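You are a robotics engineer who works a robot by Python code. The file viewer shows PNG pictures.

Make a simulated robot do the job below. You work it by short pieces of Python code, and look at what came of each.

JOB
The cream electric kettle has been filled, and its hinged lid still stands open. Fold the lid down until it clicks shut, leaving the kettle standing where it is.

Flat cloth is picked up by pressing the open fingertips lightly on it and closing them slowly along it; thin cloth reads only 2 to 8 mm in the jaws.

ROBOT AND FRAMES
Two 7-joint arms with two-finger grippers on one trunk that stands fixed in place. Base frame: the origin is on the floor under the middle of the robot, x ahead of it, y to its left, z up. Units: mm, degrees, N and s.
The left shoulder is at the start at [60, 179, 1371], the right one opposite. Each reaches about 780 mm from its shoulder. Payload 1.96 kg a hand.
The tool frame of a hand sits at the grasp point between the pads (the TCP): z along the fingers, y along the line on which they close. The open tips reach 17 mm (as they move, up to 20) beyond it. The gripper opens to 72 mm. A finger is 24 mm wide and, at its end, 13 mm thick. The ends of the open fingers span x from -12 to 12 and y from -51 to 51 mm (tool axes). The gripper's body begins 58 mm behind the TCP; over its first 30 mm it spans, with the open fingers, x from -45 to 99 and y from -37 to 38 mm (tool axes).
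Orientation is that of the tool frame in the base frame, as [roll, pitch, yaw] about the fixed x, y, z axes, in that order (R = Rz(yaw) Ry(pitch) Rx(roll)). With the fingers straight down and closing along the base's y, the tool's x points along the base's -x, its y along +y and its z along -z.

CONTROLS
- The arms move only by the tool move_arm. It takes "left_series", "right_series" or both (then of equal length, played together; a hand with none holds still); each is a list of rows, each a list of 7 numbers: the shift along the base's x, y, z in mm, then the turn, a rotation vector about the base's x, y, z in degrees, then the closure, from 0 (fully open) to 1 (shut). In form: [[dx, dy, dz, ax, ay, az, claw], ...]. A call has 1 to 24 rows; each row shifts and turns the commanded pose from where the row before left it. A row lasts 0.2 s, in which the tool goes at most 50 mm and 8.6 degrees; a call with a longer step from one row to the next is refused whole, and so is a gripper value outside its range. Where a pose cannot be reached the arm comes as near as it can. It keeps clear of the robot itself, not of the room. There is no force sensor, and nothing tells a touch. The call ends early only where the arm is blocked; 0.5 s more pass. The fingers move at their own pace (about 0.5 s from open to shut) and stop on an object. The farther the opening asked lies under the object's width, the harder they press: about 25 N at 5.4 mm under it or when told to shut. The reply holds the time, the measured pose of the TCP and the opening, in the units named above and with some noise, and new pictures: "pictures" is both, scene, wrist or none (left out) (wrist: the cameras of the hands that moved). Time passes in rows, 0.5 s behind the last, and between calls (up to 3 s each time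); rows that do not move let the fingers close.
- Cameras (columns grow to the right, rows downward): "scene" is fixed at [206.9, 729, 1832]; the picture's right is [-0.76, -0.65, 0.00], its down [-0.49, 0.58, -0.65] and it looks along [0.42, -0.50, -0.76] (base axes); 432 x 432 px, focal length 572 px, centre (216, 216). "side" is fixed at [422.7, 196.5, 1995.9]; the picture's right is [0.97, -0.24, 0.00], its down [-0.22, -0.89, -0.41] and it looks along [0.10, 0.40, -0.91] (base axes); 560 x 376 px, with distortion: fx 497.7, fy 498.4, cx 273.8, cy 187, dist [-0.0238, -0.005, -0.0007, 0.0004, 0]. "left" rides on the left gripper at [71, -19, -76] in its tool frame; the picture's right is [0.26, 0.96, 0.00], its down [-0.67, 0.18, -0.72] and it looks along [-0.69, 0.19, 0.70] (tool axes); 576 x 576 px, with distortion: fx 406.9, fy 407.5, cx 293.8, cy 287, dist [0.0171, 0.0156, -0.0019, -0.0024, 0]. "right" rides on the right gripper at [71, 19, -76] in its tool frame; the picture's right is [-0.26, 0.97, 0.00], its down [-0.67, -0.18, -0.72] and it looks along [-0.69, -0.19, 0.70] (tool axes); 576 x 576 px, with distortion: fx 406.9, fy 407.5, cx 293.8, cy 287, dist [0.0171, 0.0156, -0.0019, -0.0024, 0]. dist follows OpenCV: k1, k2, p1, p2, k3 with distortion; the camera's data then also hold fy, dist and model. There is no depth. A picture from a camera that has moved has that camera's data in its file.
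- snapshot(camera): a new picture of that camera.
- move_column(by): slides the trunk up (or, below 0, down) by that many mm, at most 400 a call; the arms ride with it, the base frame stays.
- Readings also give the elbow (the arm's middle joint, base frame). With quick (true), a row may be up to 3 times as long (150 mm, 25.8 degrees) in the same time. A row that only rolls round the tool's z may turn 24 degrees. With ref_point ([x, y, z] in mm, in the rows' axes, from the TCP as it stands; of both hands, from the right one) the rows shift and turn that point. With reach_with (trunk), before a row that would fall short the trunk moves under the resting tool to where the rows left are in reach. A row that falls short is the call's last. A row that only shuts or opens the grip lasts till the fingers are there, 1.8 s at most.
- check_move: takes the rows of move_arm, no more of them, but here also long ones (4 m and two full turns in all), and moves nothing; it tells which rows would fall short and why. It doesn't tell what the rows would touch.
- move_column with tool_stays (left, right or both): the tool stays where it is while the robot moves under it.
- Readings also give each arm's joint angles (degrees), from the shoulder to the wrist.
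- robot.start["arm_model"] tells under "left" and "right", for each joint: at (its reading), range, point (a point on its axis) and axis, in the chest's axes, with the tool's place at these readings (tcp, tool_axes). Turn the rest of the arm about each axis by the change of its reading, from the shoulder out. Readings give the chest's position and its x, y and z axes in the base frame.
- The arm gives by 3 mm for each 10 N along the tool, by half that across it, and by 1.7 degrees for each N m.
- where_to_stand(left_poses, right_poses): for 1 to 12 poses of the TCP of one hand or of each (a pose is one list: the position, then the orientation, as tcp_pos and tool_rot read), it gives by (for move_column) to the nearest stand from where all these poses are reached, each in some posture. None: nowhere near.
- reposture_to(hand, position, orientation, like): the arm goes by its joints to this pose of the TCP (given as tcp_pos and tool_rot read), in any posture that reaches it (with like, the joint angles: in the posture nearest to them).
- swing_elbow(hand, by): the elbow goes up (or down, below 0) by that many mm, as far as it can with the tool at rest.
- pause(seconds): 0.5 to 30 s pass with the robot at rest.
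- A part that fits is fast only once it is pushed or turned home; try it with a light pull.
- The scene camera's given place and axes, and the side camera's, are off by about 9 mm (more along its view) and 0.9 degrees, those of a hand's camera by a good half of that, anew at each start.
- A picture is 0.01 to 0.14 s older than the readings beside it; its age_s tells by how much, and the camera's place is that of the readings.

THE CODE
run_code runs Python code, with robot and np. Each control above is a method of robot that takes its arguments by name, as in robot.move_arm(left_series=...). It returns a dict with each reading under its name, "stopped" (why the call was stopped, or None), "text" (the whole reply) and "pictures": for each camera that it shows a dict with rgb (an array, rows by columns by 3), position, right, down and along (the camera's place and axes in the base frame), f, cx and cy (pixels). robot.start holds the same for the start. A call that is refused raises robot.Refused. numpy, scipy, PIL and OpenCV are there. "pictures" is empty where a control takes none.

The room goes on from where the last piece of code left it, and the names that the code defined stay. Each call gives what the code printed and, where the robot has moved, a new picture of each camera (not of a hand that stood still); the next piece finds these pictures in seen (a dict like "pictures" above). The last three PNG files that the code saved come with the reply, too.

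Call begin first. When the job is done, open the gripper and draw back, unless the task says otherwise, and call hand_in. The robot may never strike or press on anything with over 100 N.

Request:
begin()

```text
The code runs in /workdir/runs/start0.
clock: 0.0
left_tcp_pos: [330.9, 417.7, 1281.5]
left_tool_rot: [-179.9, 0.0, -180.0]
left_finger_gap: 72.3
left_joint angles: [37.1, 11.3, -4.8, 115.3, 1.2, 53.3, -42.5]
left_elbow: [128.8, 230.4, 1625.5]
right_tcp_pos: [460.2, 66.2, 1399.9]
right_tool_rot: [-179.9, -0.1, 180.0]
right_finger_gap: 72.2
right_joint angles: [11.4, 51.6, 82.5, 71.3, 128.7, -95.8, -120.6]
right_elbow: [274.2, -187.5, 1532.7]
trunk travel left (down, up): [-916.0, 74.0]
chest position: [2.2, 1.8, 1371.2]
chest axes: [[1.0, 0.0, -0.0017], [0.0, 1.0, -0.0011], [0.0017, 0.0011, 1.0]]
at 0 s; pictures: scene, right, left, side
```

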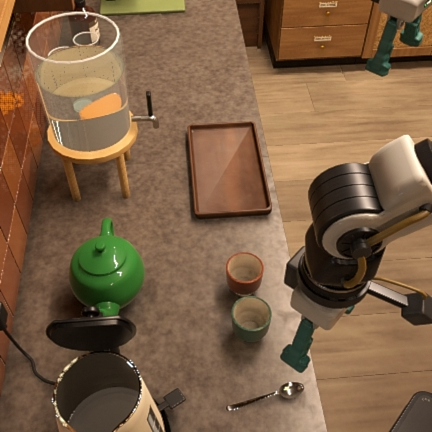

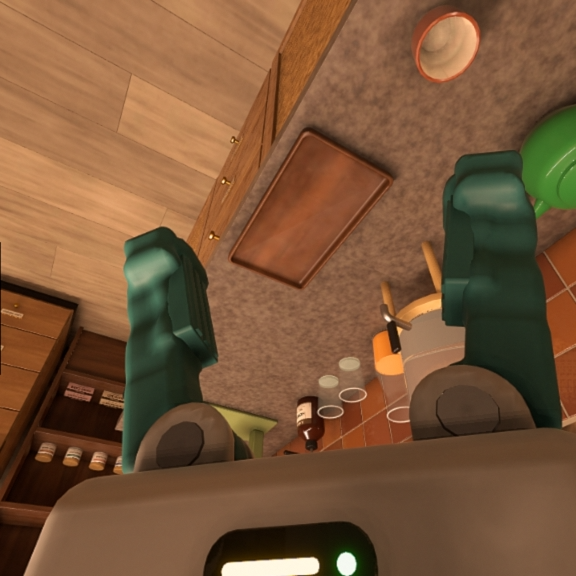

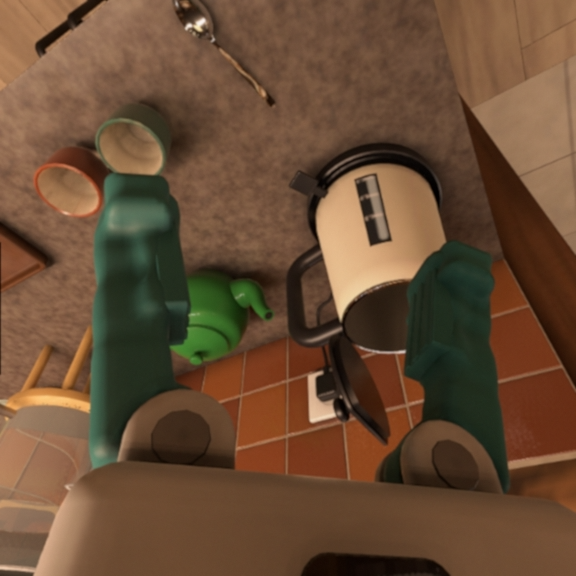

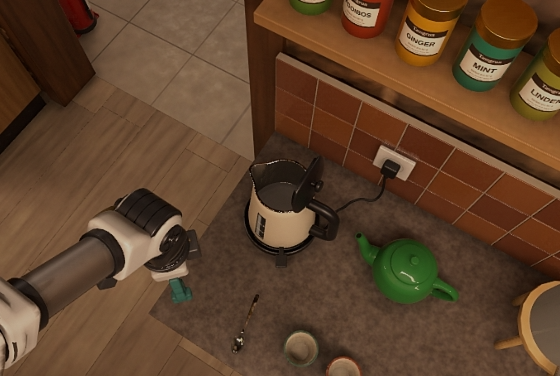

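```python
from PIL import Image
import cv2, pprint
print(robot.start.keys())
for k,v in robot.start['pictures'].items():
    print(k,{a:(b if a!='rgb' else b.shape) for a,b in v.items()})
pprint.pprint(robot.start['arm_model'])
def up(img,box,s,name):
    x0,y0,x1,y1=box
    c=cv2.resize(img[y0:y1,x0:x1],None,fx=s,fy=s,interpolation=cv2.INTER_CUBIC)
    Image.fromarray(c).save(name)
P=robot.start['pictures']
up(P['side']['rgb'],(220,130,380,290),6,'a.png')
up(P['left']['rgb'],(260,120,480,460),3,'b.png')
up(P['scene']['rgb'],(20,280,220,432),5,'c.png')
```

```text
dict_keys(['stopped', 'text', 'clock', 'left_tcp_pos', 'left_tool_rot', 'left_finger_gap', 'left_joint angles', 'left_elbow', 'right_tcp_pos', 'right_tool_rot', 'right_finger_gap', 'right_joint angles', 'right_elbow', 'trunk travel left (down, up)', 'chest position', 'chest axes', 'pictures', 'arm_model'])
scene {'position': array([ 206.9,  729. , 1832. ]), 'right': array([-0.7635, -0.6458,  0.    ]), 'down': array([-0.49  ,  0.5792, -0.6515]), 'along': array([ 0.4207, -0.4974, -0.7587]), 'f': 572.4, 'cx': 216.0, 'cy': 216.0, 'age_s': 0.077, 'rgb': (432, 432, 3)}
right {'position': array([ 390. ,   86.1, 1474.1]), 'right': array([ 2.620e-01,  9.651e-01, -1.000e-04]), 'down': array([ 0.6753, -0.1833,  0.7144]), 'along': array([ 0.6894, -0.1871, -0.6997]), 'f': 406.9, 'cx': 293.8, 'cy': 287.0, 'fy': 407.5, 'dist': array([ 0.0171,  0.0156, -0.0019, -0.0024,  0.    ]), 'model': 'radial', 'age_s': 0.029, 'rgb': (576, 576, 3)}
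left {'position': array([ 260.5,  399. , 1357.3]), 'right': array([-2.614e-01,  9.652e-01, -6.000e-04]), 'down': array([0.6737, 0.1829, 0.7161]), 'along': array([ 0.6912,  0.1867, -0.698 ]), 'f': 406.9, 'cx': 293.8, 'cy': 287.0, 'fy': 407.5, 'dist': array([ 0.0171,  0.0156, -0.0019, -0.0024,  0.    ]), 'model': 'radial', 'age_s': 0.026, 'rgb': (576, 576, 3)}
side {'position': array([ 422.7,  196.5, 1995.9]), 'right': array([ 0.9704, -0.2413,  0.    ]), 'down': array([-0.2203, -0.886 , -0.408 ]), 'along': array([ 0.0985,  0.3959, -0.913 ]), 'f': 497.7, 'cx': 273.8, 'cy': 187.0, 'fy': 498.4, 'dist': array([-0.0238, -0.005 , -0.0007,  0.0004,  0.    ]), 'model': 'radial', 'age_s': 0.071, 'rgb': (376, 560, 3)}
{'left': {'at': [37.11, 11.34, -4.79, 115.35, 1.25, 53.26, -42.53],
          'axis': [[-0.0017, -0.0011, 1.0],
                   [-0.6034, 0.7974, -0.0002],
                   [-0.1552, -0.1176, -0.9809],
                   [-0.6666, 0.7452, 0.0161],
                   [-0.5925, -0.5428, 0.5953],
                   [-0.6763, 0.7366, -0.0014],
                   [-0.0036, -0.0014, 1.0]],
          'point': [[57.8, 177.2, -99.3],
                    [57.7, 177.1, 0.7],
                    [70.2, 186.6, 80.1],
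                    [124.7, 231.5, 258.7],
                    [199.7, 299.3, 226.9],
                    [325.9, 414.8, 100.1],
                    [326.1, 414.9, 30.1]],
          'range': [[-129.0, 129.0],
                    [-18.0, 155.0],
                    [-147.0, 147.0],
                    [2.0, 147.0],
                    [-164.0, 164.0],
                    [-115.0, 55.0],
                    [-172.0, 172.0]],
          'slides': [False, False, False, False, False, False, False],
          'tcp': [326.5, 415.1, -87.9],
          'tool_axes': [[-1.0, -0.0005, -0.0036],
                        [-0.0005, 1.0, 0.0014],
                        [0.0036, 0.0014, -1.0]]},
 'right': {'at': [11.38, 51.56, 82.47, 71.33, 128.65, -95.82, -120.63],
           'axis': [[0.0017, 0.0011, -1.0],
                    [0.1974, 0.9803, 0.0014],
                    [0.7668, -0.1553, 0.6228],
                    [-0.5796, 0.2493, 0.7758],
                    [0.5067, 0.8559, 0.1035],
                    [0.8604, -0.5096, 0.0015],
                    [0.0024, 0.0011, -1.0]],
           'point': [[57.8, -179.9, -99.7],
                     [57.7, -180.0, 0.3],
                     [119.8, -192.6, 50.7],
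                     [274.2, -188.9, 164.9],
                     [347.0, -118.8, 196.8],
                     [454.9, 63.4, 218.8],
                     [455.0, 63.5, 148.8]],
           'range': [[-129.0, 129.0],
                     [-18.0, 155.0],
                     [-147.0, 147.0],
                     [2.0, 147.0],
                     [-164.0, 164.0],
                     [-115.0, 55.0],
                     [-172.0, 172.0]],
           'slides': [False, False, False, False, False, False, False],
           'tcp': [455.3, 63.6, 30.8],
           'tool_axes': [[-1.0, 0.0001, -0.0024],
                         [0.0001, 1.0, 0.0011],
                         [0.0024, 0.0011, -1.0]]}}
at 0 s; pictures: a.png, b.png, c.png
```

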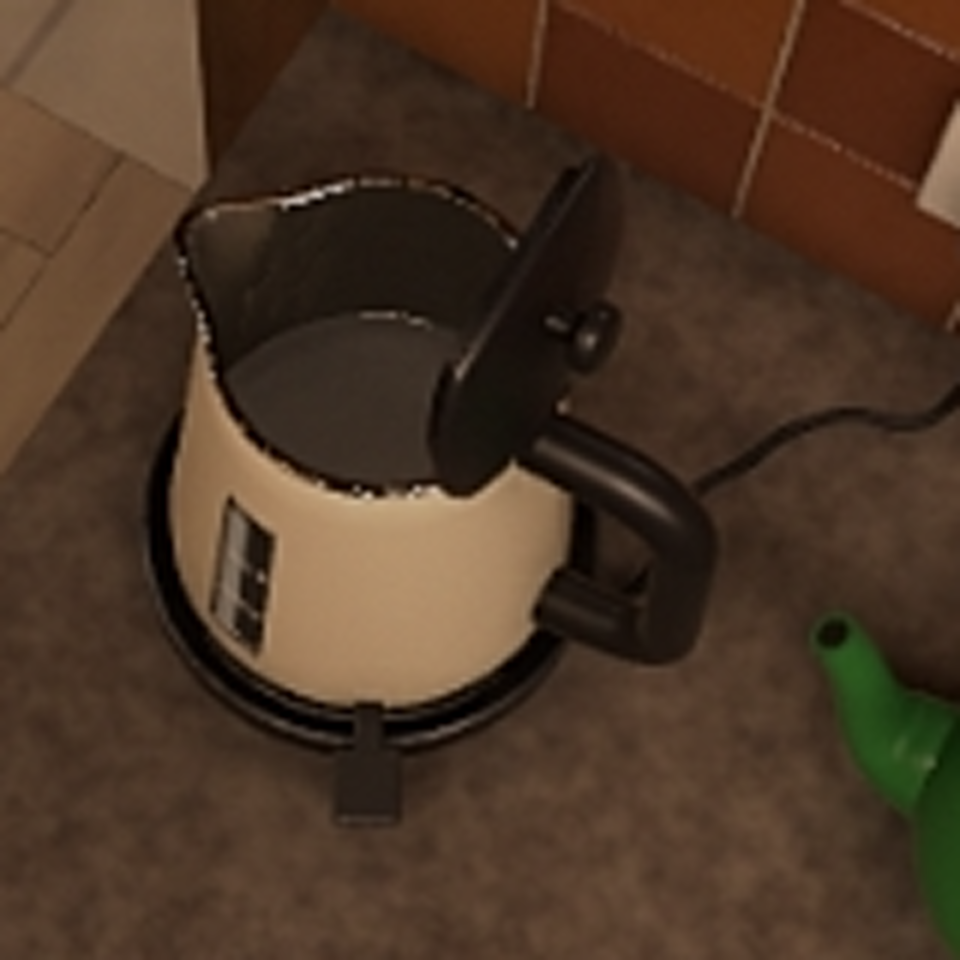

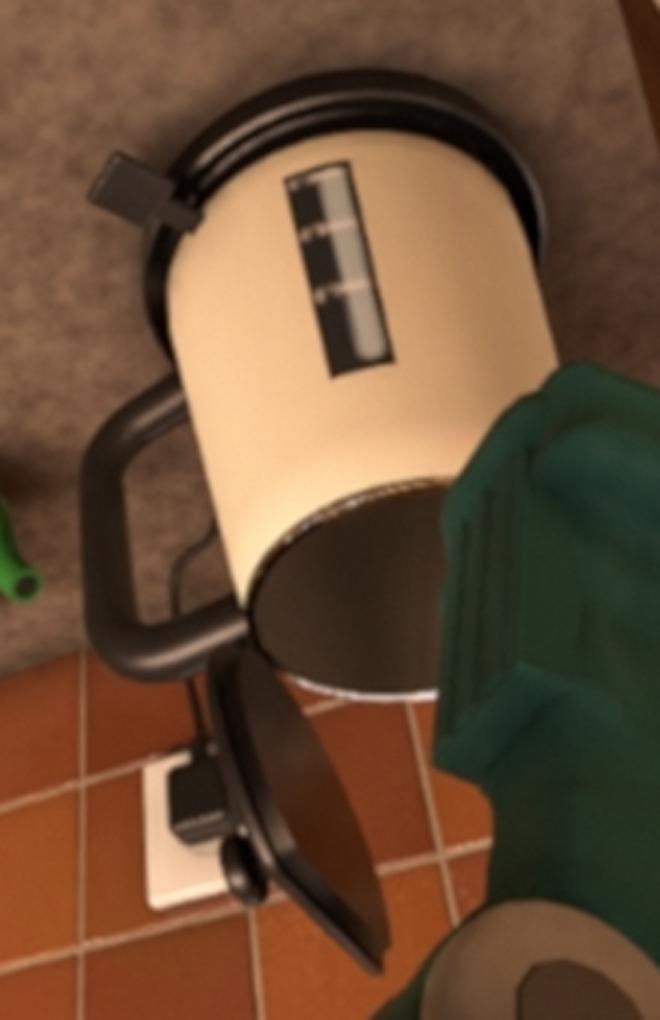

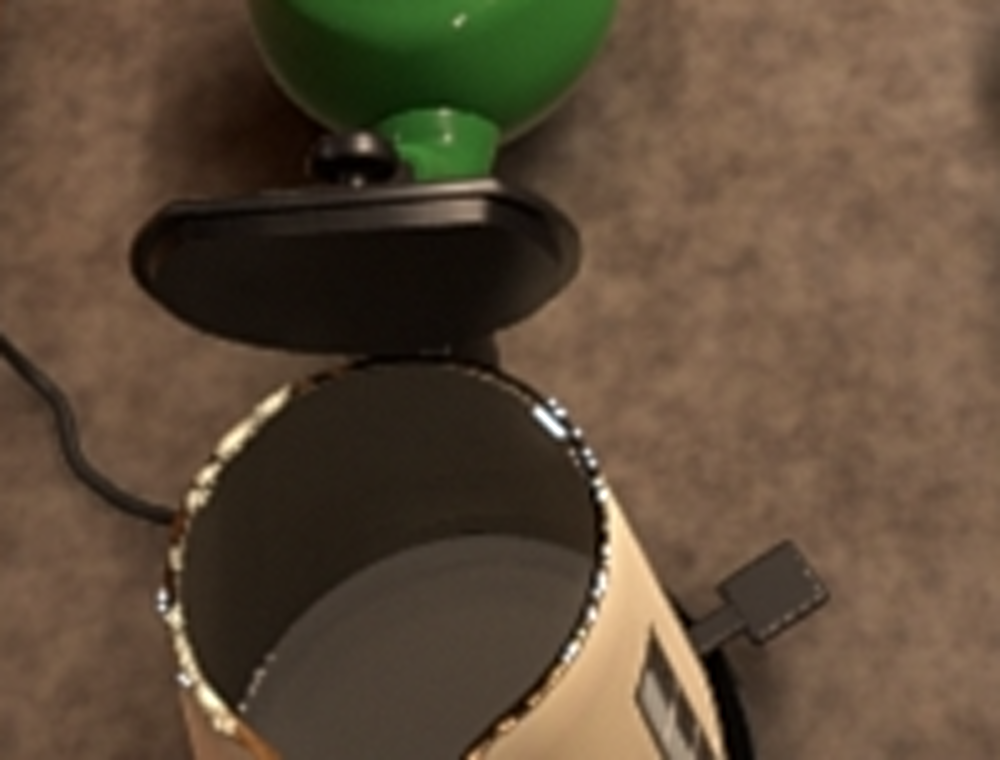

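```python
from scipy.spatial.transform import Rotation as Rot
from scipy.optimize import least_squares
def Kd(c):
    K=np.array([[c['f'],0,c['cx']],[0,c.get('fy',c['f']),c['cy']],[0,0,1.]])
    return K,np.array(c.get('dist',np.zeros(5)),float)
def Rc(c):
    M=np.array([c['right'],c['down'],c['along']],float)
    u,s,vt=np.linalg.svd(M); return u@vt
def ray(c,uv):
    K,d=Kd(c)
    p=cv2.undistortPoints(np.array([[uv]],float),K,d)[0,0]
    v=Rc(c).T@np.array([p[0],p[1],1]); return np.array(c['position'],float),v/np.linalg.norm(v)
def proj(c,X):
    K,d=Kd(c); X=np.atleast_2d(X).astype(float)
    Y=(X-np.array(c['position']))@Rc(c).T
    return cv2.projectPoints(Y,np.zeros(3),np.zeros(3),K,d)[0][:,0]
def tri(obs):
    A=np.zeros((3,3));b=np.zeros(3);rs=[]
    for c,uv in obs:
        o,v=ray(c,uv);M=np.eye(3)-np.outer(v,v);A+=M;b+=M@o;rs.append((o,M))
    X=np.linalg.solve(A,b)
    return X.round(1),[round(float(np.linalg.norm(M@(X-o))),1) for o,M in rs]
def onz(c,uv,z):
    o,v=ray(c,uv);return (o+v*(z-o[2])/v[2]).round(1)
S,L,C=P['side'],P['left'],P['scene']
print('knob',tri([(S,(319.2,186.2)),(L,(341,410)),(C,(91,311.4))]))
print('switch',tri([(S,(281.3,261.3)),(L,(302.7,183.3)),(C,(174.6,398.4))]))
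print('teapot spout',tri([(S,(358.7,235.5)),(L,(268,315))]))
print('teapot knob',tri([(S,(414,259)),(L,(197,358)),(C,(100,247))]))
print('spoon end',tri([(S,(257,295)),(L,(271,102)),(C,(229,408))]))
print('hinge',tri([(S,(309,202)),(L,(340,331)),(C,(105,350))]))
print('window tl',tri([(S,(258.5,213)),(L,(391.5,240)),]))
```

```text
knob (array([ 590.4,  533.4, 1174.5]), [1.3, 1.1, 1.4])
switch (array([509.1, 479.6, 929. ]), [2.3, 2.6, 3.2])
teapot spout (array([676.3, 476.1, 999.9]), [1.0, 1.0])
teapot knob (array([ 760. ,  392.9, 1030.5]), [1.8, 1.8, 2.0])
spoon end (array([439.4, 425.1, 899.2]), [4.2, 3.5, 4.2])
hinge (array([ 578.1,  537.6, 1090.1]), [3.8, 2.2, 1.9])
window tl (array([ 481. ,  559. , 1044.9]), [0.9, 0.9])
at 0 s; pictures: none, as the robot has not moved
```

```python
def uz(pts,o,s): return [(o[0]+(p[0]+.5)/s-.5,o[1]+(p[1]+.5)/s-.5) for p in pts]
rS=uz([(215,370),(245,440),(300,475),(370,492),(440,490),(520,245),(470,203),(400,182),(350,186)],(220,130),6)
rC=uz([(420,355),(310,385),(230,450),(185,520),(170,600),(185,675),(230,725),(500,375),(560,420),(600,490),(605,560),(590,620),(560,670),(510,725)],(20,280),5)
rL=uz([(248,610),(270,555),(320,515),(380,490),(440,483),(270,665),(330,692),(400,697)],(260,120),3)
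def res(p):
    r=[]
    for c,pts in((S,rS),(C,rC),(L,rL)):
        for uv in pts:
            o,v=ray(c,uv);X=o+v*(p[2]-o[2])/v[2]
            r.append(np.hypot(X[0]-p[0],X[1]-p[1])-p[3])
    return r
f=least_squares(res,[540,570,1090,60]);print(f.x,np.round(f.fun,1))
z=f.x[2]
print('spout',onz(S,uz([(185,222)],(220,130),6)[0],z))
print('handle outer', tri([(S,uz([(685,520)],(220,130),6)[0]),(L,uz([(118,645)],(260,120),3)[0])]))
print('lid tip?', tri([(S,uz([(520,270)],(220,130),6)[0]),(L,uz([(378,965)],(260,120),3)[0]),(C,uz([(330,215)],(20,280),5)[0])]))
```

```text
[ 537.95887845  585.28937323 1095.00136501   57.5908746 ] [-2.  -0.2 -2.2 -2.8 -0.3  0.6  0.9  0.5 -0.6  1.2 -0.4 -1.4 -0.6 -0.1
  1.  -0.1  0.5  0.2  1.   1.1  1.4  1.1  2.1  0.7  0.6 -0.  -0.2 -1.7
  2.  -0.2 -2.3]
spout [ 484.9  642.3 1095. ]
handle outer (array([ 623.2,  505.8, 1067.5]), [2.6, 2.6])
lid tip? (array([ 566.4,  555.7, 1207.2]), [7.7, 7.0, 2.0])
at 0 s; pictures: none, as the robot has not moved
```

```python
ctr=np.array([538,585,1095.]); d=np.array([-1,1,0])/2**.5; n=np.array([1,1,0])/2**.5
def loc(X): X=np.array(X)-ctr*[1,1,0]; return np.round([X@d,X@n,X[2]],1)
for uv in [(276,131),(340,163),(500,260)]: print('wallbase',loc(onz(S,uv,900)))
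print('socket',loc(tri([(S,(391,168)),(L,(326,386))])[0]))
for uv in [(253,162),(152,312),(250,372)]: print('counter edge',loc(onz(S,uv,900)))
for z in (1200,1250,1300,1350,1400): print(z,[loc(onz(S,uv,z)) for uv in [(256,10),(400,82),(560,160)]])
print('hand',loc([330.9,417.7,1281.5]), 'shoulder',loc([60,179,1371]))
up(S['rgb'],(200,0,560,240),3,'a.png')
up(L['rgb'],(376,50,576,576),2,'b.png')
```

```text
wallbase [134.6 199.5 900. ]
wallbase [-47.2 202.9 900. ]
wallbase [-475.4  172.9  900. ]
socket [-167.   181.3 1029. ]
counter edge [138.   94.8 900. ]
counter edge [ 132.9 -328.2  900. ]
counter edge [-114.9 -322.1  900. ]
1200 [array([ 230.4,  275.7, 1200. ]), array([-104.7,  265.3, 1200. ]), array([-426.2,  261.1, 1200. ])]
1250 [array([ 203.9,  236. , 1250. ]), array([-110.2,  226.2, 1250. ]), array([-411.5,  222.3, 1250. ])]
1300 [array([ 177.2,  196.3, 1300. ]), array([-115.8,  187.2, 1300. ]), array([-396.8,  183.6, 1300. ])]
1350 [array([ 150.6,  156.6, 1350. ]), array([-121.3,  148.1, 1350. ]), array([-382.2,  144.7, 1350. ])]
1400 [array([ 124. ,  116.9, 1400. ]), array([-126.9,  109.1, 1400. ]), array([-367.6,  106. , 1400. ])]
hand [  28.1 -264.7 1281.5] shoulder [  50.9 -625.1 1371. ]
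at 0 s; pictures: a.png, b.png
```

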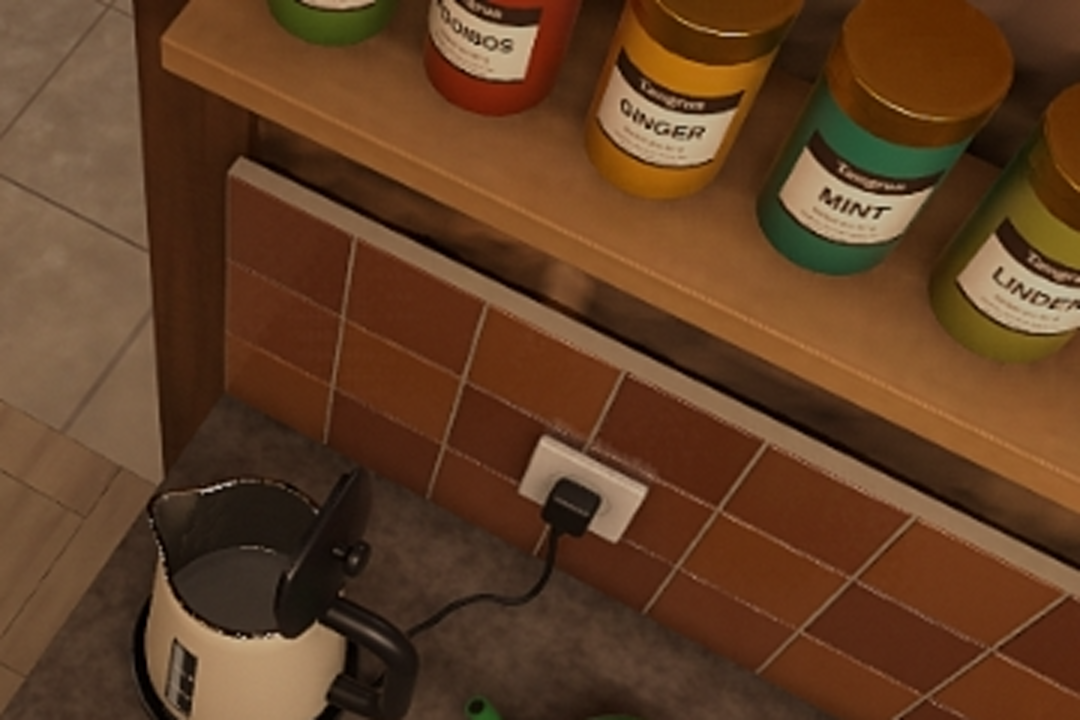

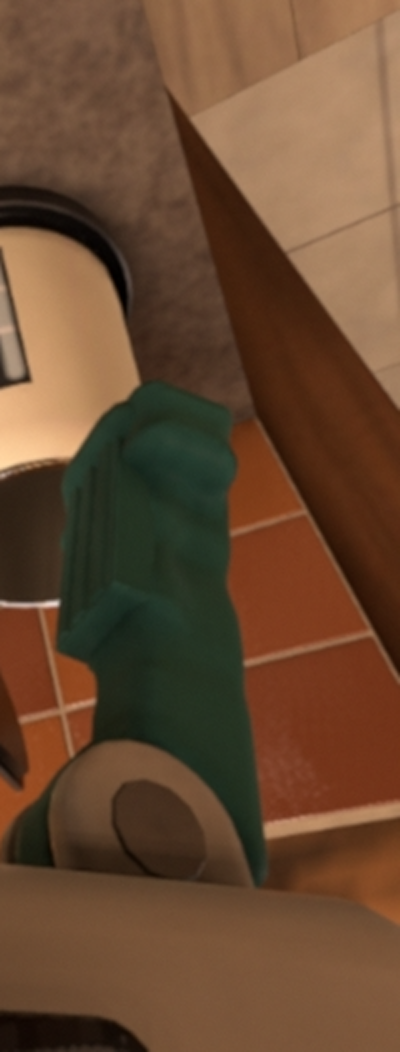

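```python
ez=np.array([0,0,1.])
def W(u,w,z): return ctr*[1,1,0]+u*d+w*n+z*ez
def Rt(th,ph=0):
    t=np.radians(th); zt=n*np.sin(t)-ez*np.cos(t); yt=d; xt=np.cross(yt,zt)
    return Rot.from_rotvec(n*np.radians(ph))*Rot.from_matrix(np.array([xt,yt,zt]).T)
last=robot.start
def cur(): return np.array(last['left_tcp_pos']),Rot.from_euler('xyz',last['left_tool_rot'],degrees=True)
def rows_to(p0,R0,p1,R1,claw,step=25,astep=5):
    dp=p1-p0; rv=(R1*R0.inv()).as_rotvec(degrees=True)
    k=int(max(1,np.ceil(np.linalg.norm(dp)/step),np.ceil(np.linalg.norm(rv)/astep)))
    return [[*map(float,dp/k),*map(float,rv/k),claw] for _ in range(k)]
def show(r):
    print('stopped',r['stopped'],'tcp',r['left_tcp_pos'],'loc',loc(r['left_tcp_pos']),'rot',r['left_tool_rot'],'gap',r['left_finger_gap'],'q',r['left_joint angles'],'elbow',r['left_elbow'])
p0,R0=cur()
rows=rows_to(p0,R0,W(-30,-150,1220),Rt(30),0)
print(len(rows),robot.check_move(left_series=rows)['text'])
more=rows+rows_to(W(-30,-150,1220),Rt(30),W(-100,0,1260),Rt(30),0,step=500)+rows_to(W(-100,0,1260),Rt(30),W(-90,0,1200),Rt(30),0,step=500)+rows_to(W(-90,0,1200),Rt(30),W(40,0,1110),Rt(30),0,step=500)
print(robot.check_move(left_series=more)['text'])
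```

```text
11 every row is in reach
every row is in reach
at 0 s; pictures: scene, side
```

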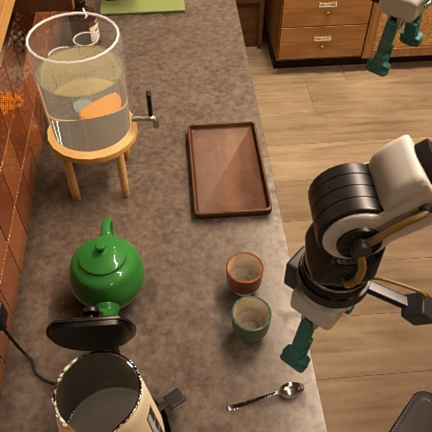

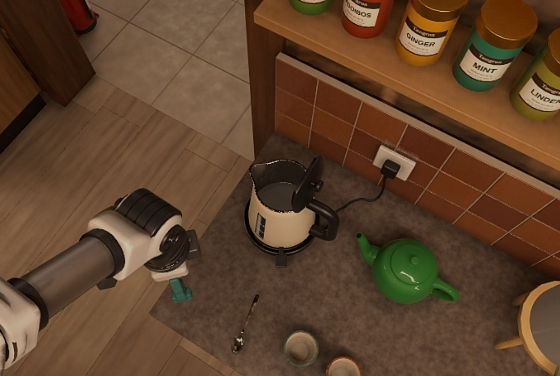

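```python
rows=rows_to(p0,R0,W(-45,-150,1220),Rt(30),0)
last=robot.move_arm(left_series=rows); show(last)
```

```text
stopped None tcp [464.7, 445.1, 1219.7] loc [ -47.1 -150.8 1219.7] rot [-179.8, 29.9, -134.9] gap 72.3 q [14.4, 28.7, -18.8, 110.8, 4.2, 12.8, 12.4] elbow [209.0, 230.2, 1592.8]
at 3 s; pictures: scene, left, side
```

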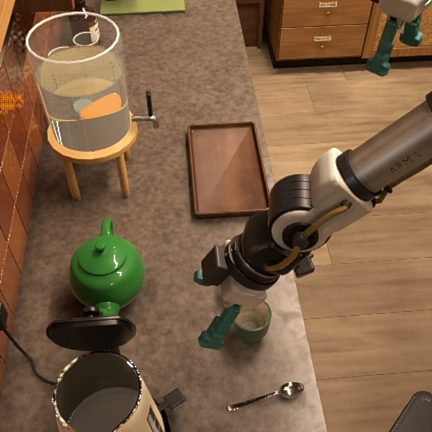

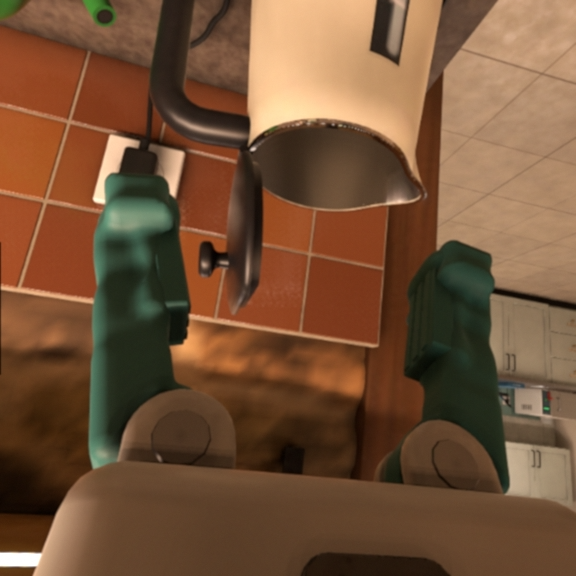

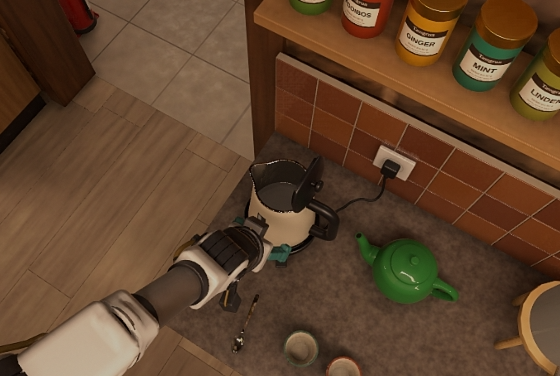

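```python
L1=seen['left']
print(loc(L1['position']))
def onw(c,uv,w=0):
    o,v=ray(c,uv); t=(w-(o-ctr)@n)/(v@n); return loc(o+v*t)
def rect(c,name,w=0,u0=-130,u1=110,z0=1060,z1=1260,s=4):
    us=np.arange(u1,u0,-1/s); zs=np.arange(z1,z0,-1/s)
    U,Z=np.meshgrid(us,zs)
    X=ctr*[1,1,0]+U.reshape(-1,1)*d+w*n+Z.reshape(-1,1)*ez
    uv=proj(c,X).reshape(len(zs),len(us),2).astype(np.float32)
    im=cv2.remap(c['rgb'],uv[...,0],uv[...,1],cv2.INTER_CUBIC)
    im=(255*(im/255.)**0.7).astype(np.uint8)
    for u in range(int(np.ceil(u0/20))*20,u1,20):
        x=int((u1-u)*s); cv2.line(im,(x,0),(x,im.shape[0]),(0,255,255),1) if u==0 else cv2.line(im,(x,0),(x,12),(0,255,255),1); cv2.putText(im,str(u),(x-12,26),0,.45,(0,255,255),1)
    for z in range(z0+20,z1,20):
        y=int((z1-z)*s); cv2.line(im,(0,y),(12,y),(0,255,255),1); cv2.putText(im,str(z),(14,y+4),0,.45,(0,255,255),1)
        for u in range(int(np.ceil(u0/20))*20,u1,20): cv2.circle(im,(int((u1-u)*s),y),1,(0,255,255),-1)
    Image.fromarray(im).save(name)
rect(L1,'a.png')
up((255*(L1['rgb']/255.)**0.7).astype(np.uint8),(180,100,440,330),4,'b.png')
print('knob',loc(tri([(L1,(206,259)),(L,(341,410)),(S,(319.2,186.2)),(C,(91,311.4))])[0]))
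print('spout',loc(tri([(L1,(425,195)),(S,(250.4,166.6))])[0]))
```

```text
[ -66.  -250.9 1251.4]
knob [-7.3800e+01  6.0000e-01  1.1743e+03]
spout [  78.9    6.1 1088.5]
at 3 s; pictures: a.png, b.png
```

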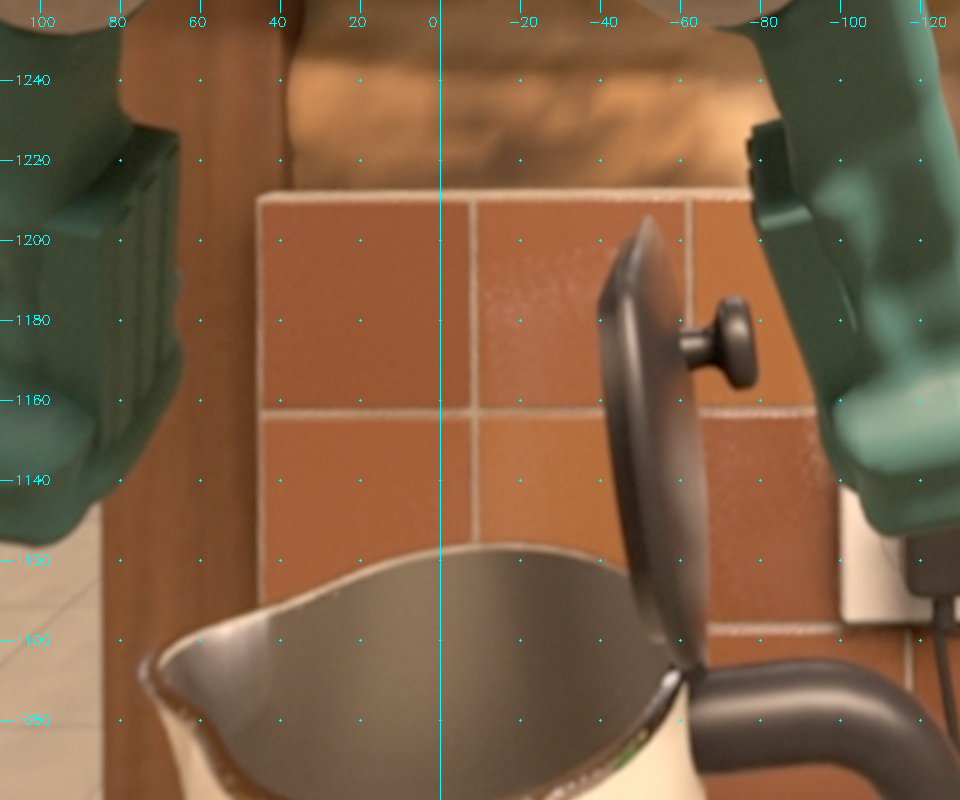

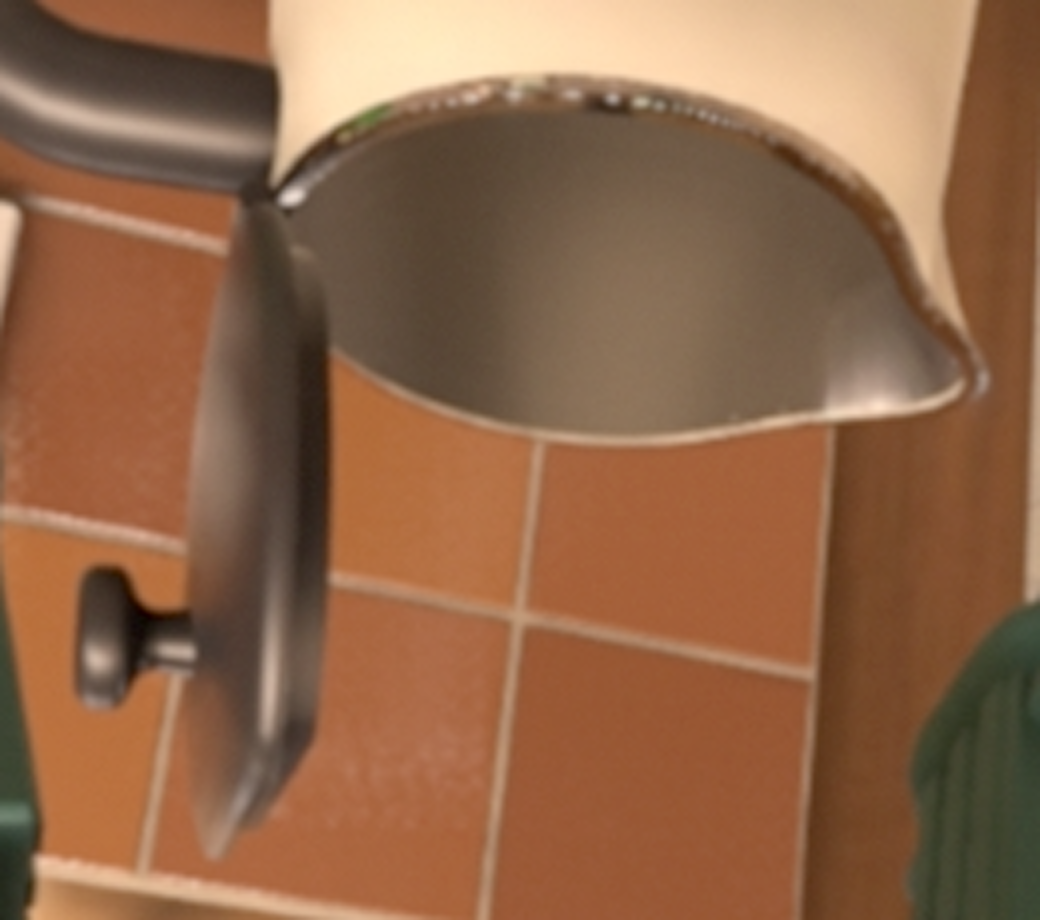

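```python
p0,R0=cur()
A=W(-108,-120,1200); B=W(-108,0,1188)
rows=rows_to(p0,R0,A,Rt(30),1,step=20)+[[0,0,0,0,0,0,1]]*2+rows_to(A,Rt(30),B,Rt(30),1,step=15)
print(robot.check_move(left_series=rows)['text'])
last=robot.move_arm(left_series=rows,pictures='wrist'); show(last); cmd=B.copy()
rect(last['pictures']['left'],'a.png',u0=-160,u1=80)
```

```text
every row is in reach
stopped None tcp [611.4, 508.2, 1189.6] loc [-106.2   -2.4 1189.6] rot [179.4, 30.0, -135.0] gap 0.0 q [20.2, 63.5, -16.8, 54.7, 7.5, 34.4, 15.9] elbow [298.2, 274.5, 1463.9]
at 7 s; pictures: scene, left, side, a.png
```

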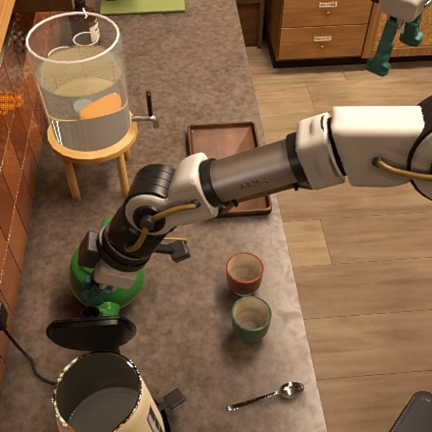

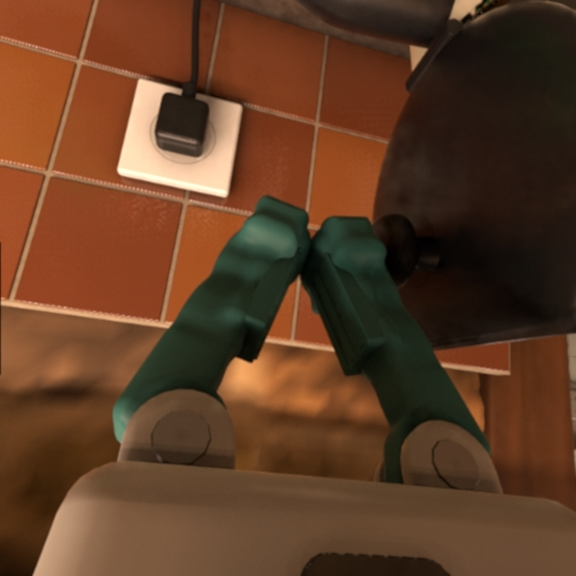

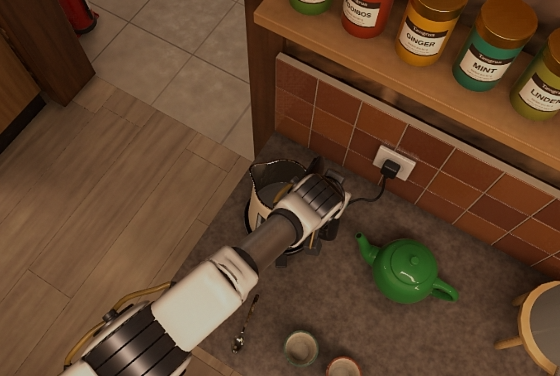

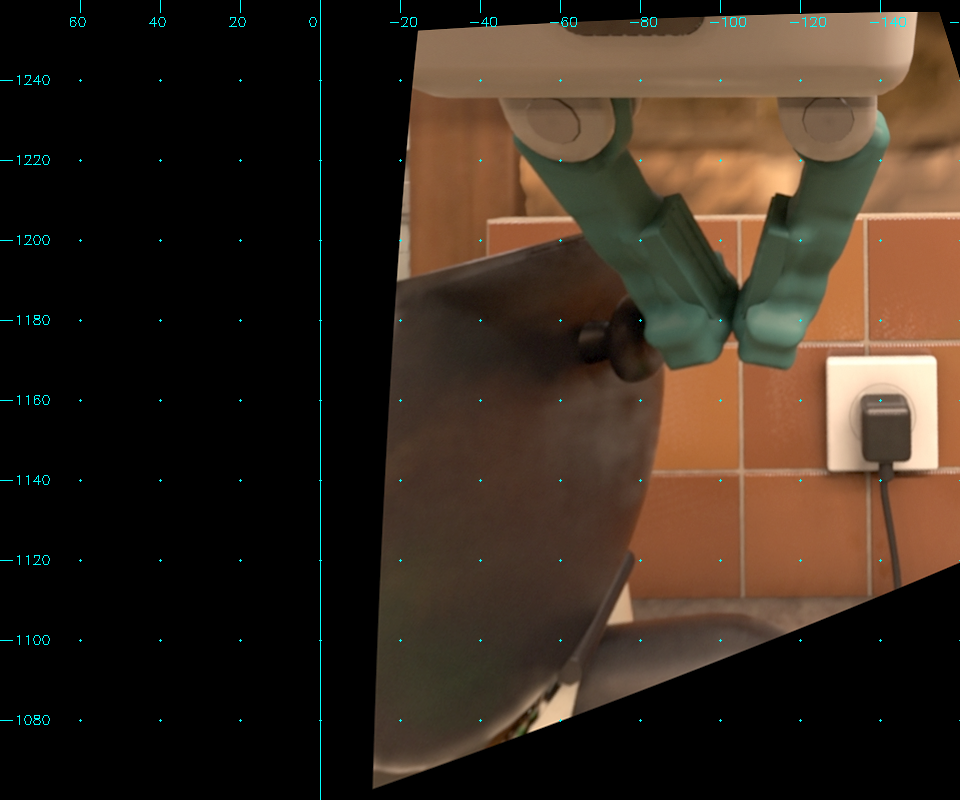

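```python
L2=last['pictures']['left']
print('stem',tri([(L1,(221,259)),(L2,(429,253))]),loc(tri([(L1,(221,259)),(L2,(429,253))])[0]))
H=np.array([-62.5,1092.5])
def tcp_at(a,t=25):
    s=73+(91-73)*(84-a)/84; r=np.radians(a)
    c=H+s*np.array([np.cos(r),np.sin(r)])+t*np.array([-np.sin(r),np.cos(r)])
    return W(c[0]-16,2,c[1]+21)
def go(pts,claw=1,pictures='wrist'):
    global cmd,last
    rows=[];p=cmd.copy()
    for q in pts: rows.append([*map(float,q-p),0,0,0,claw]);p=q
    last=robot.move_arm(left_series=rows,pictures=pictures); cmd=p.copy(); show(last); print('cmd',loc(cmd))
    return last
pts=[cmd+(tcp_at(84)-cmd)*k/3 for k in (1,2,3)]+[tcp_at(a) for a in np.linspace(81,45,13)]
print([loc(p) for p in pts[2::3]])
go(pts)
rect(last['pictures']['left'],'a.png')
```

```text
stem (array([ 587.5,  542.8, 1171.5]), [0.5, 0.5]) [ -64.8    5.2 1171.5]
[array([ -95.7,    2. , 1188.7]), array([ -83.3,    2. , 1192.3]), array([ -70.1,    2. , 1193.9]), array([ -56.6,    2. , 1193.2]), array([ -43.1,    2. , 1190.2])]
stopped None tcp [565.3, 559.8, 1189.9] loc [ -37.1    1.5 1189.9] rot [179.4, 30.0, -135.0] gap 0.0 q [28.5, 59.5, -13.0, 61.5, 8.7, 30.3, 6.4] elbow [276.6, 304.3, 1476.8]
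cmd [ -38.6    2.  1188.7]
at 11 s; pictures: scene, left, side, a.png
```

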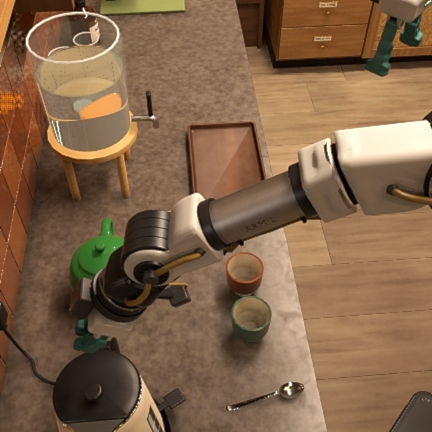

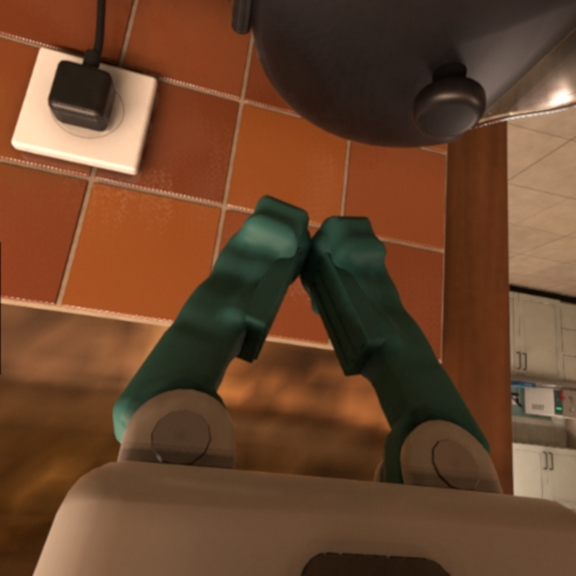

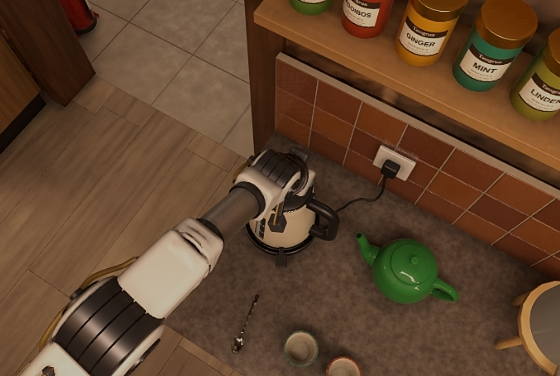

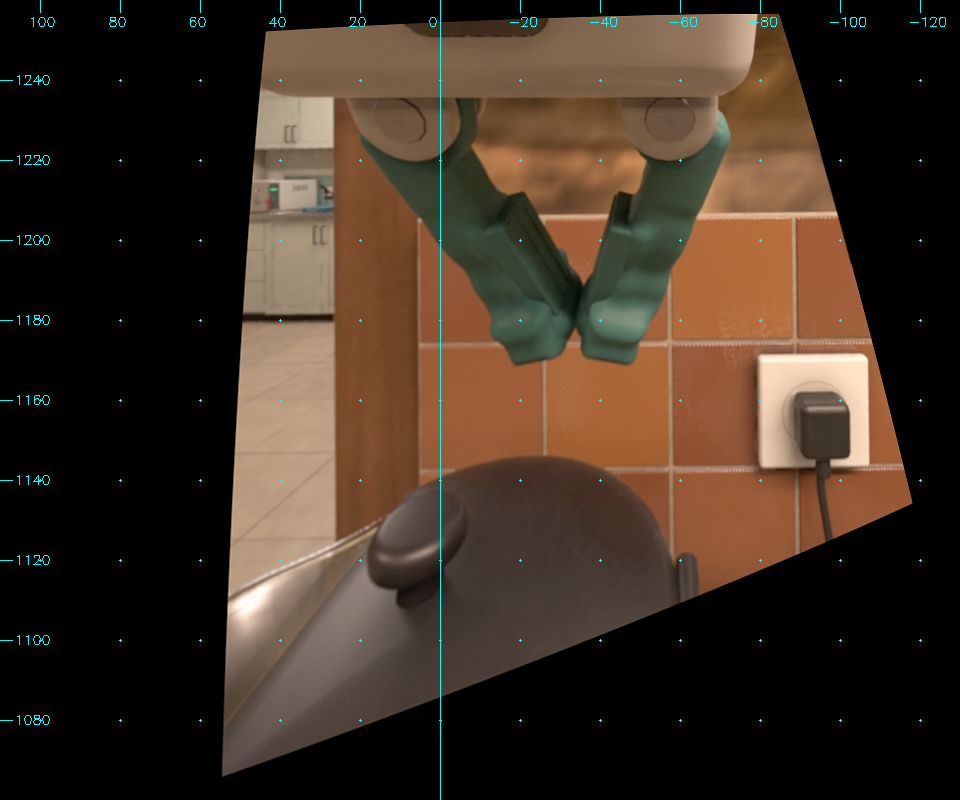

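```python
def line(a,b,step=20):
    k=int(max(1,np.ceil(np.linalg.norm(b-a)/step))); return [a+(b-a)*i/k for i in range(1,k+1)]
V1=W(0,-140,1190); V2=W(0,-140,1095)
go(line(cmd,V1),pictures='none')
go(line(cmd,V2)+[V2]*3,claw=0,pictures='both')
L3=last['pictures']['left']; before=last['pictures']
rect(L3,'a.png',u0=-90,u1=90,z0=1060,z1=1150,s=6)
up(before['side']['rgb'],(220,130,380,290),6,'b.png')
```

```text
stopped None tcp [435.7, 486.9, 1191.7] loc [   3.  -141.7 1191.7] rot [179.5, 30.0, -135.2] gap 0.0 q [28.0, 32.3, -11.3, 110.4, 7.9, 8.0, 1.5] elbow [206.5, 263.9, 1580.6]
cmd [   0. -140. 1190.]
stopped None tcp [435.2, 487.9, 1096.9] loc [   4.  -141.4 1096.9] rot [179.5, 30.1, -135.1] gap 71.6 q [32.3, 47.8, -6.4, 106.6, 8.3, -3.9, 1.2] elbow [247.8, 296.7, 1526.0]
cmd [   0. -140. 1095.]
Traceback (most recent call last):
  File "code10", line 9, in <module>
    up(before['side']['rgb'],(220,130,380,290),6,'b.png')
       ~~~~~~^^^^^^^^
KeyError: 'side'
at 15 s; pictures: scene, left, side, a.png
```

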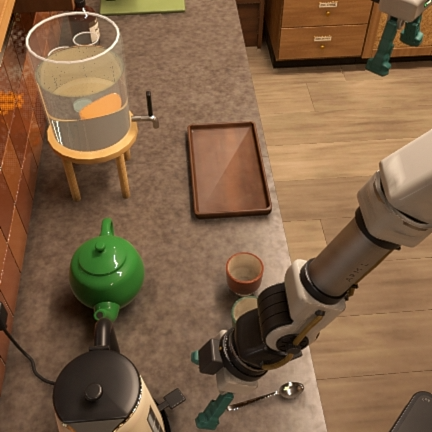

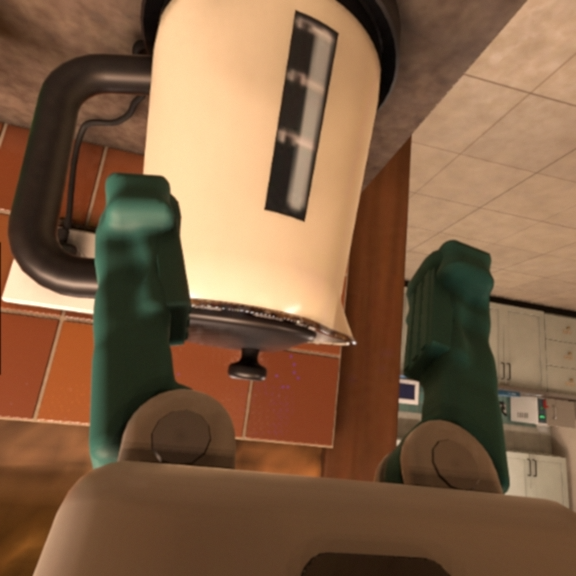

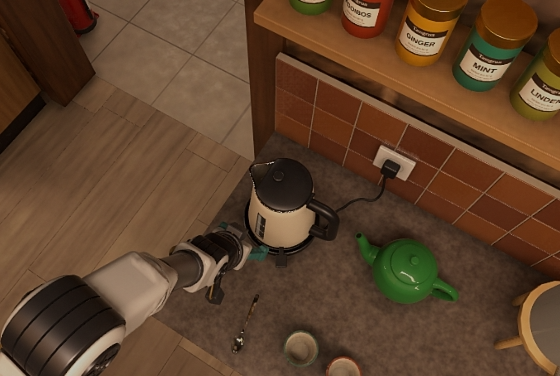

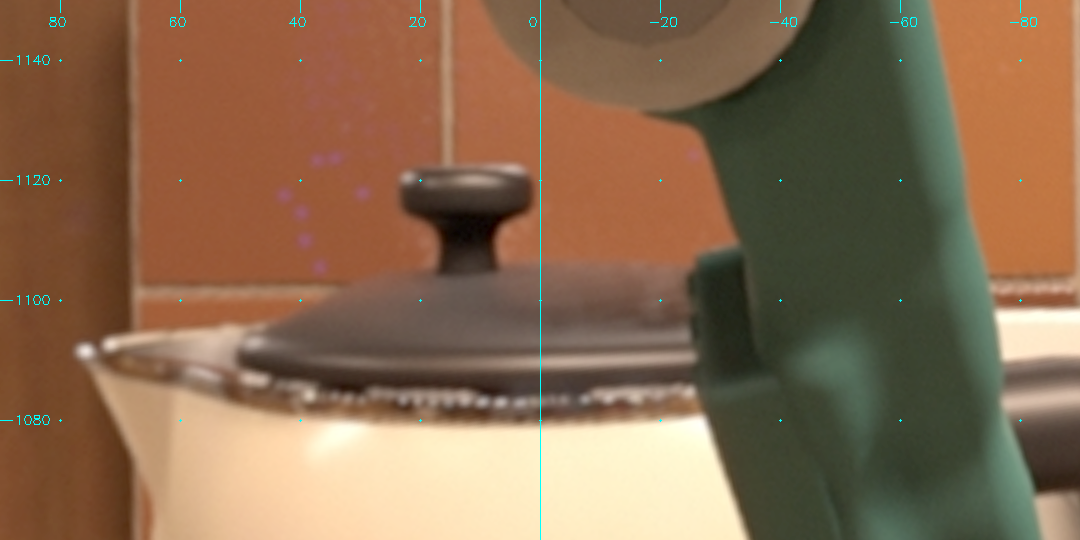

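```python
before=dict(seen)
print('knob top',loc(tri([(L3,(247,377)),(seen['side'],(279,176)),(seen['scene'],(93,391))])[0]))
go(line(cmd,V1),claw=1,pictures='none')
A=W(11,3,1190); B=W(11,3,1150)
go(line(cmd,A)+line(A,B,10))
rect(last['pictures']['left'],'a.png',u0=-60,u1=80,z0=1080,z1=1180,s=7)
```

```text
knob top [  12.3    2.3 1121.2]
stopped None tcp [436.2, 487.4, 1190.9] loc [   3.  -141.  1190.9] rot [179.6, 30.4, -135.1] gap 0.1 q [28.5, 32.4, -10.9, 110.7, 7.9, 7.3, 1.4] elbow [209.5, 269.5, 1584.3]
cmd [   0. -140. 1190.]
stopped None tcp [532.1, 595.3, 1150.8] loc [  11.5    3.1 1150.8] rot [179.6, 30.4, -135.1] gap 0.1 q [36.1, 62.6, -8.5, 62.7, 8.7, 24.8, 0.1] elbow [262.7, 332.4, 1464.9]
cmd [  11.    3. 1150.]
at 19 s; pictures: scene, left, side, a.png
```

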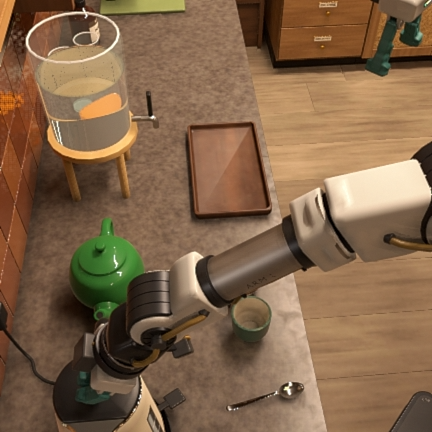

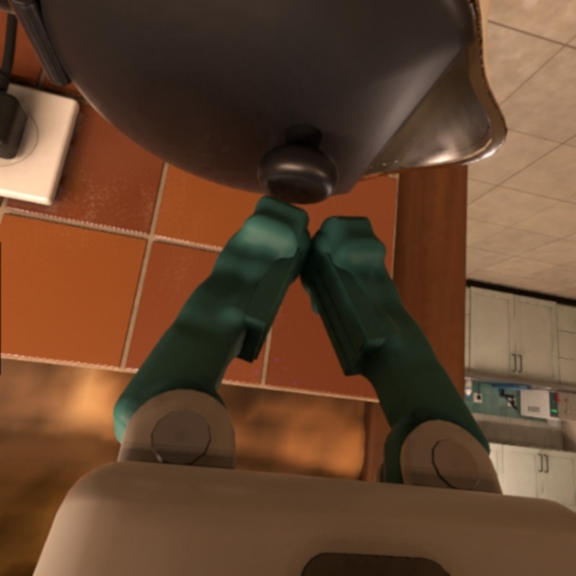

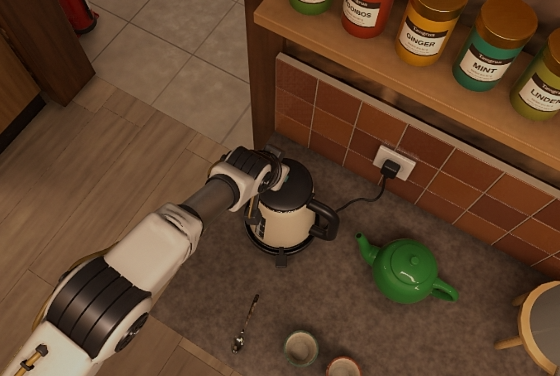

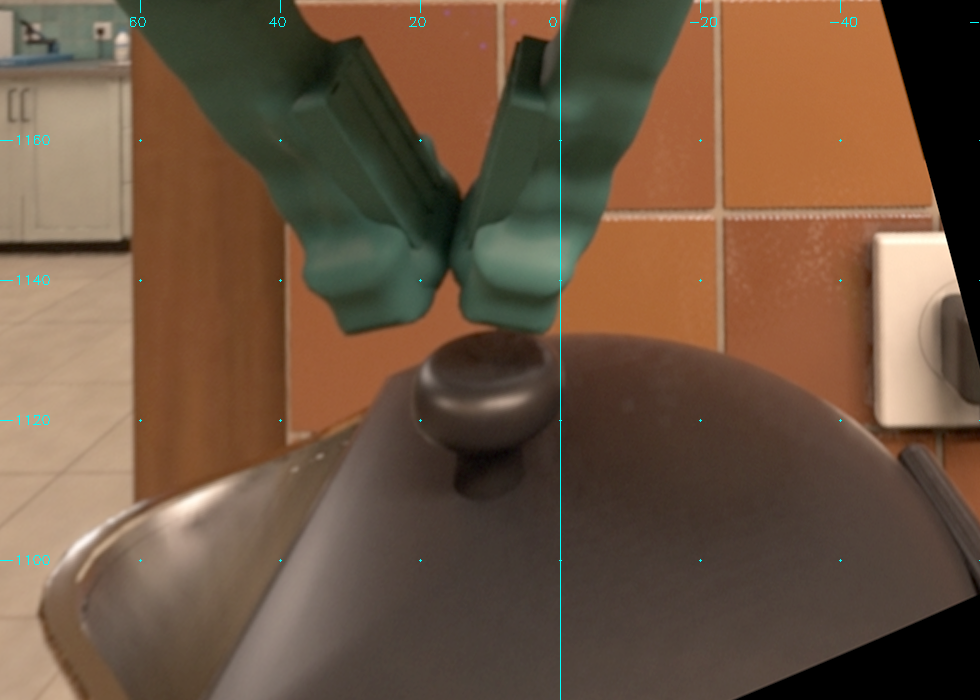

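```python
L4=last['pictures']['left']
print(loc(L4['position']))
print('knob top',loc(tri([(L3,(247,377)),(L4,(299,186))])[0]))
go([W(8,7,1148),W(8,7,1145),W(8,7,1142),W(8,7,1140)])
rect(last['pictures']['left'],'a.png',w=7,u0=-60,u1=80,z0=1080,z1=1180,s=7)
```

```text
[  -6.4  -96.5 1181.1]
knob top [  13.7   12.9 1120.6]
stopped None tcp [534.8, 597.3, 1141.7] loc [  11.     6.4 1141.7] rot [179.6, 30.4, -135.1] gap 0.1 q [36.0, 64.8, -8.6, 60.5, 8.7, 24.9, 0.5] elbow [265.6, 334.1, 1454.4]
cmd [   8.    7. 1140.]
at 21 s; pictures: scene, left, side, a.png
```

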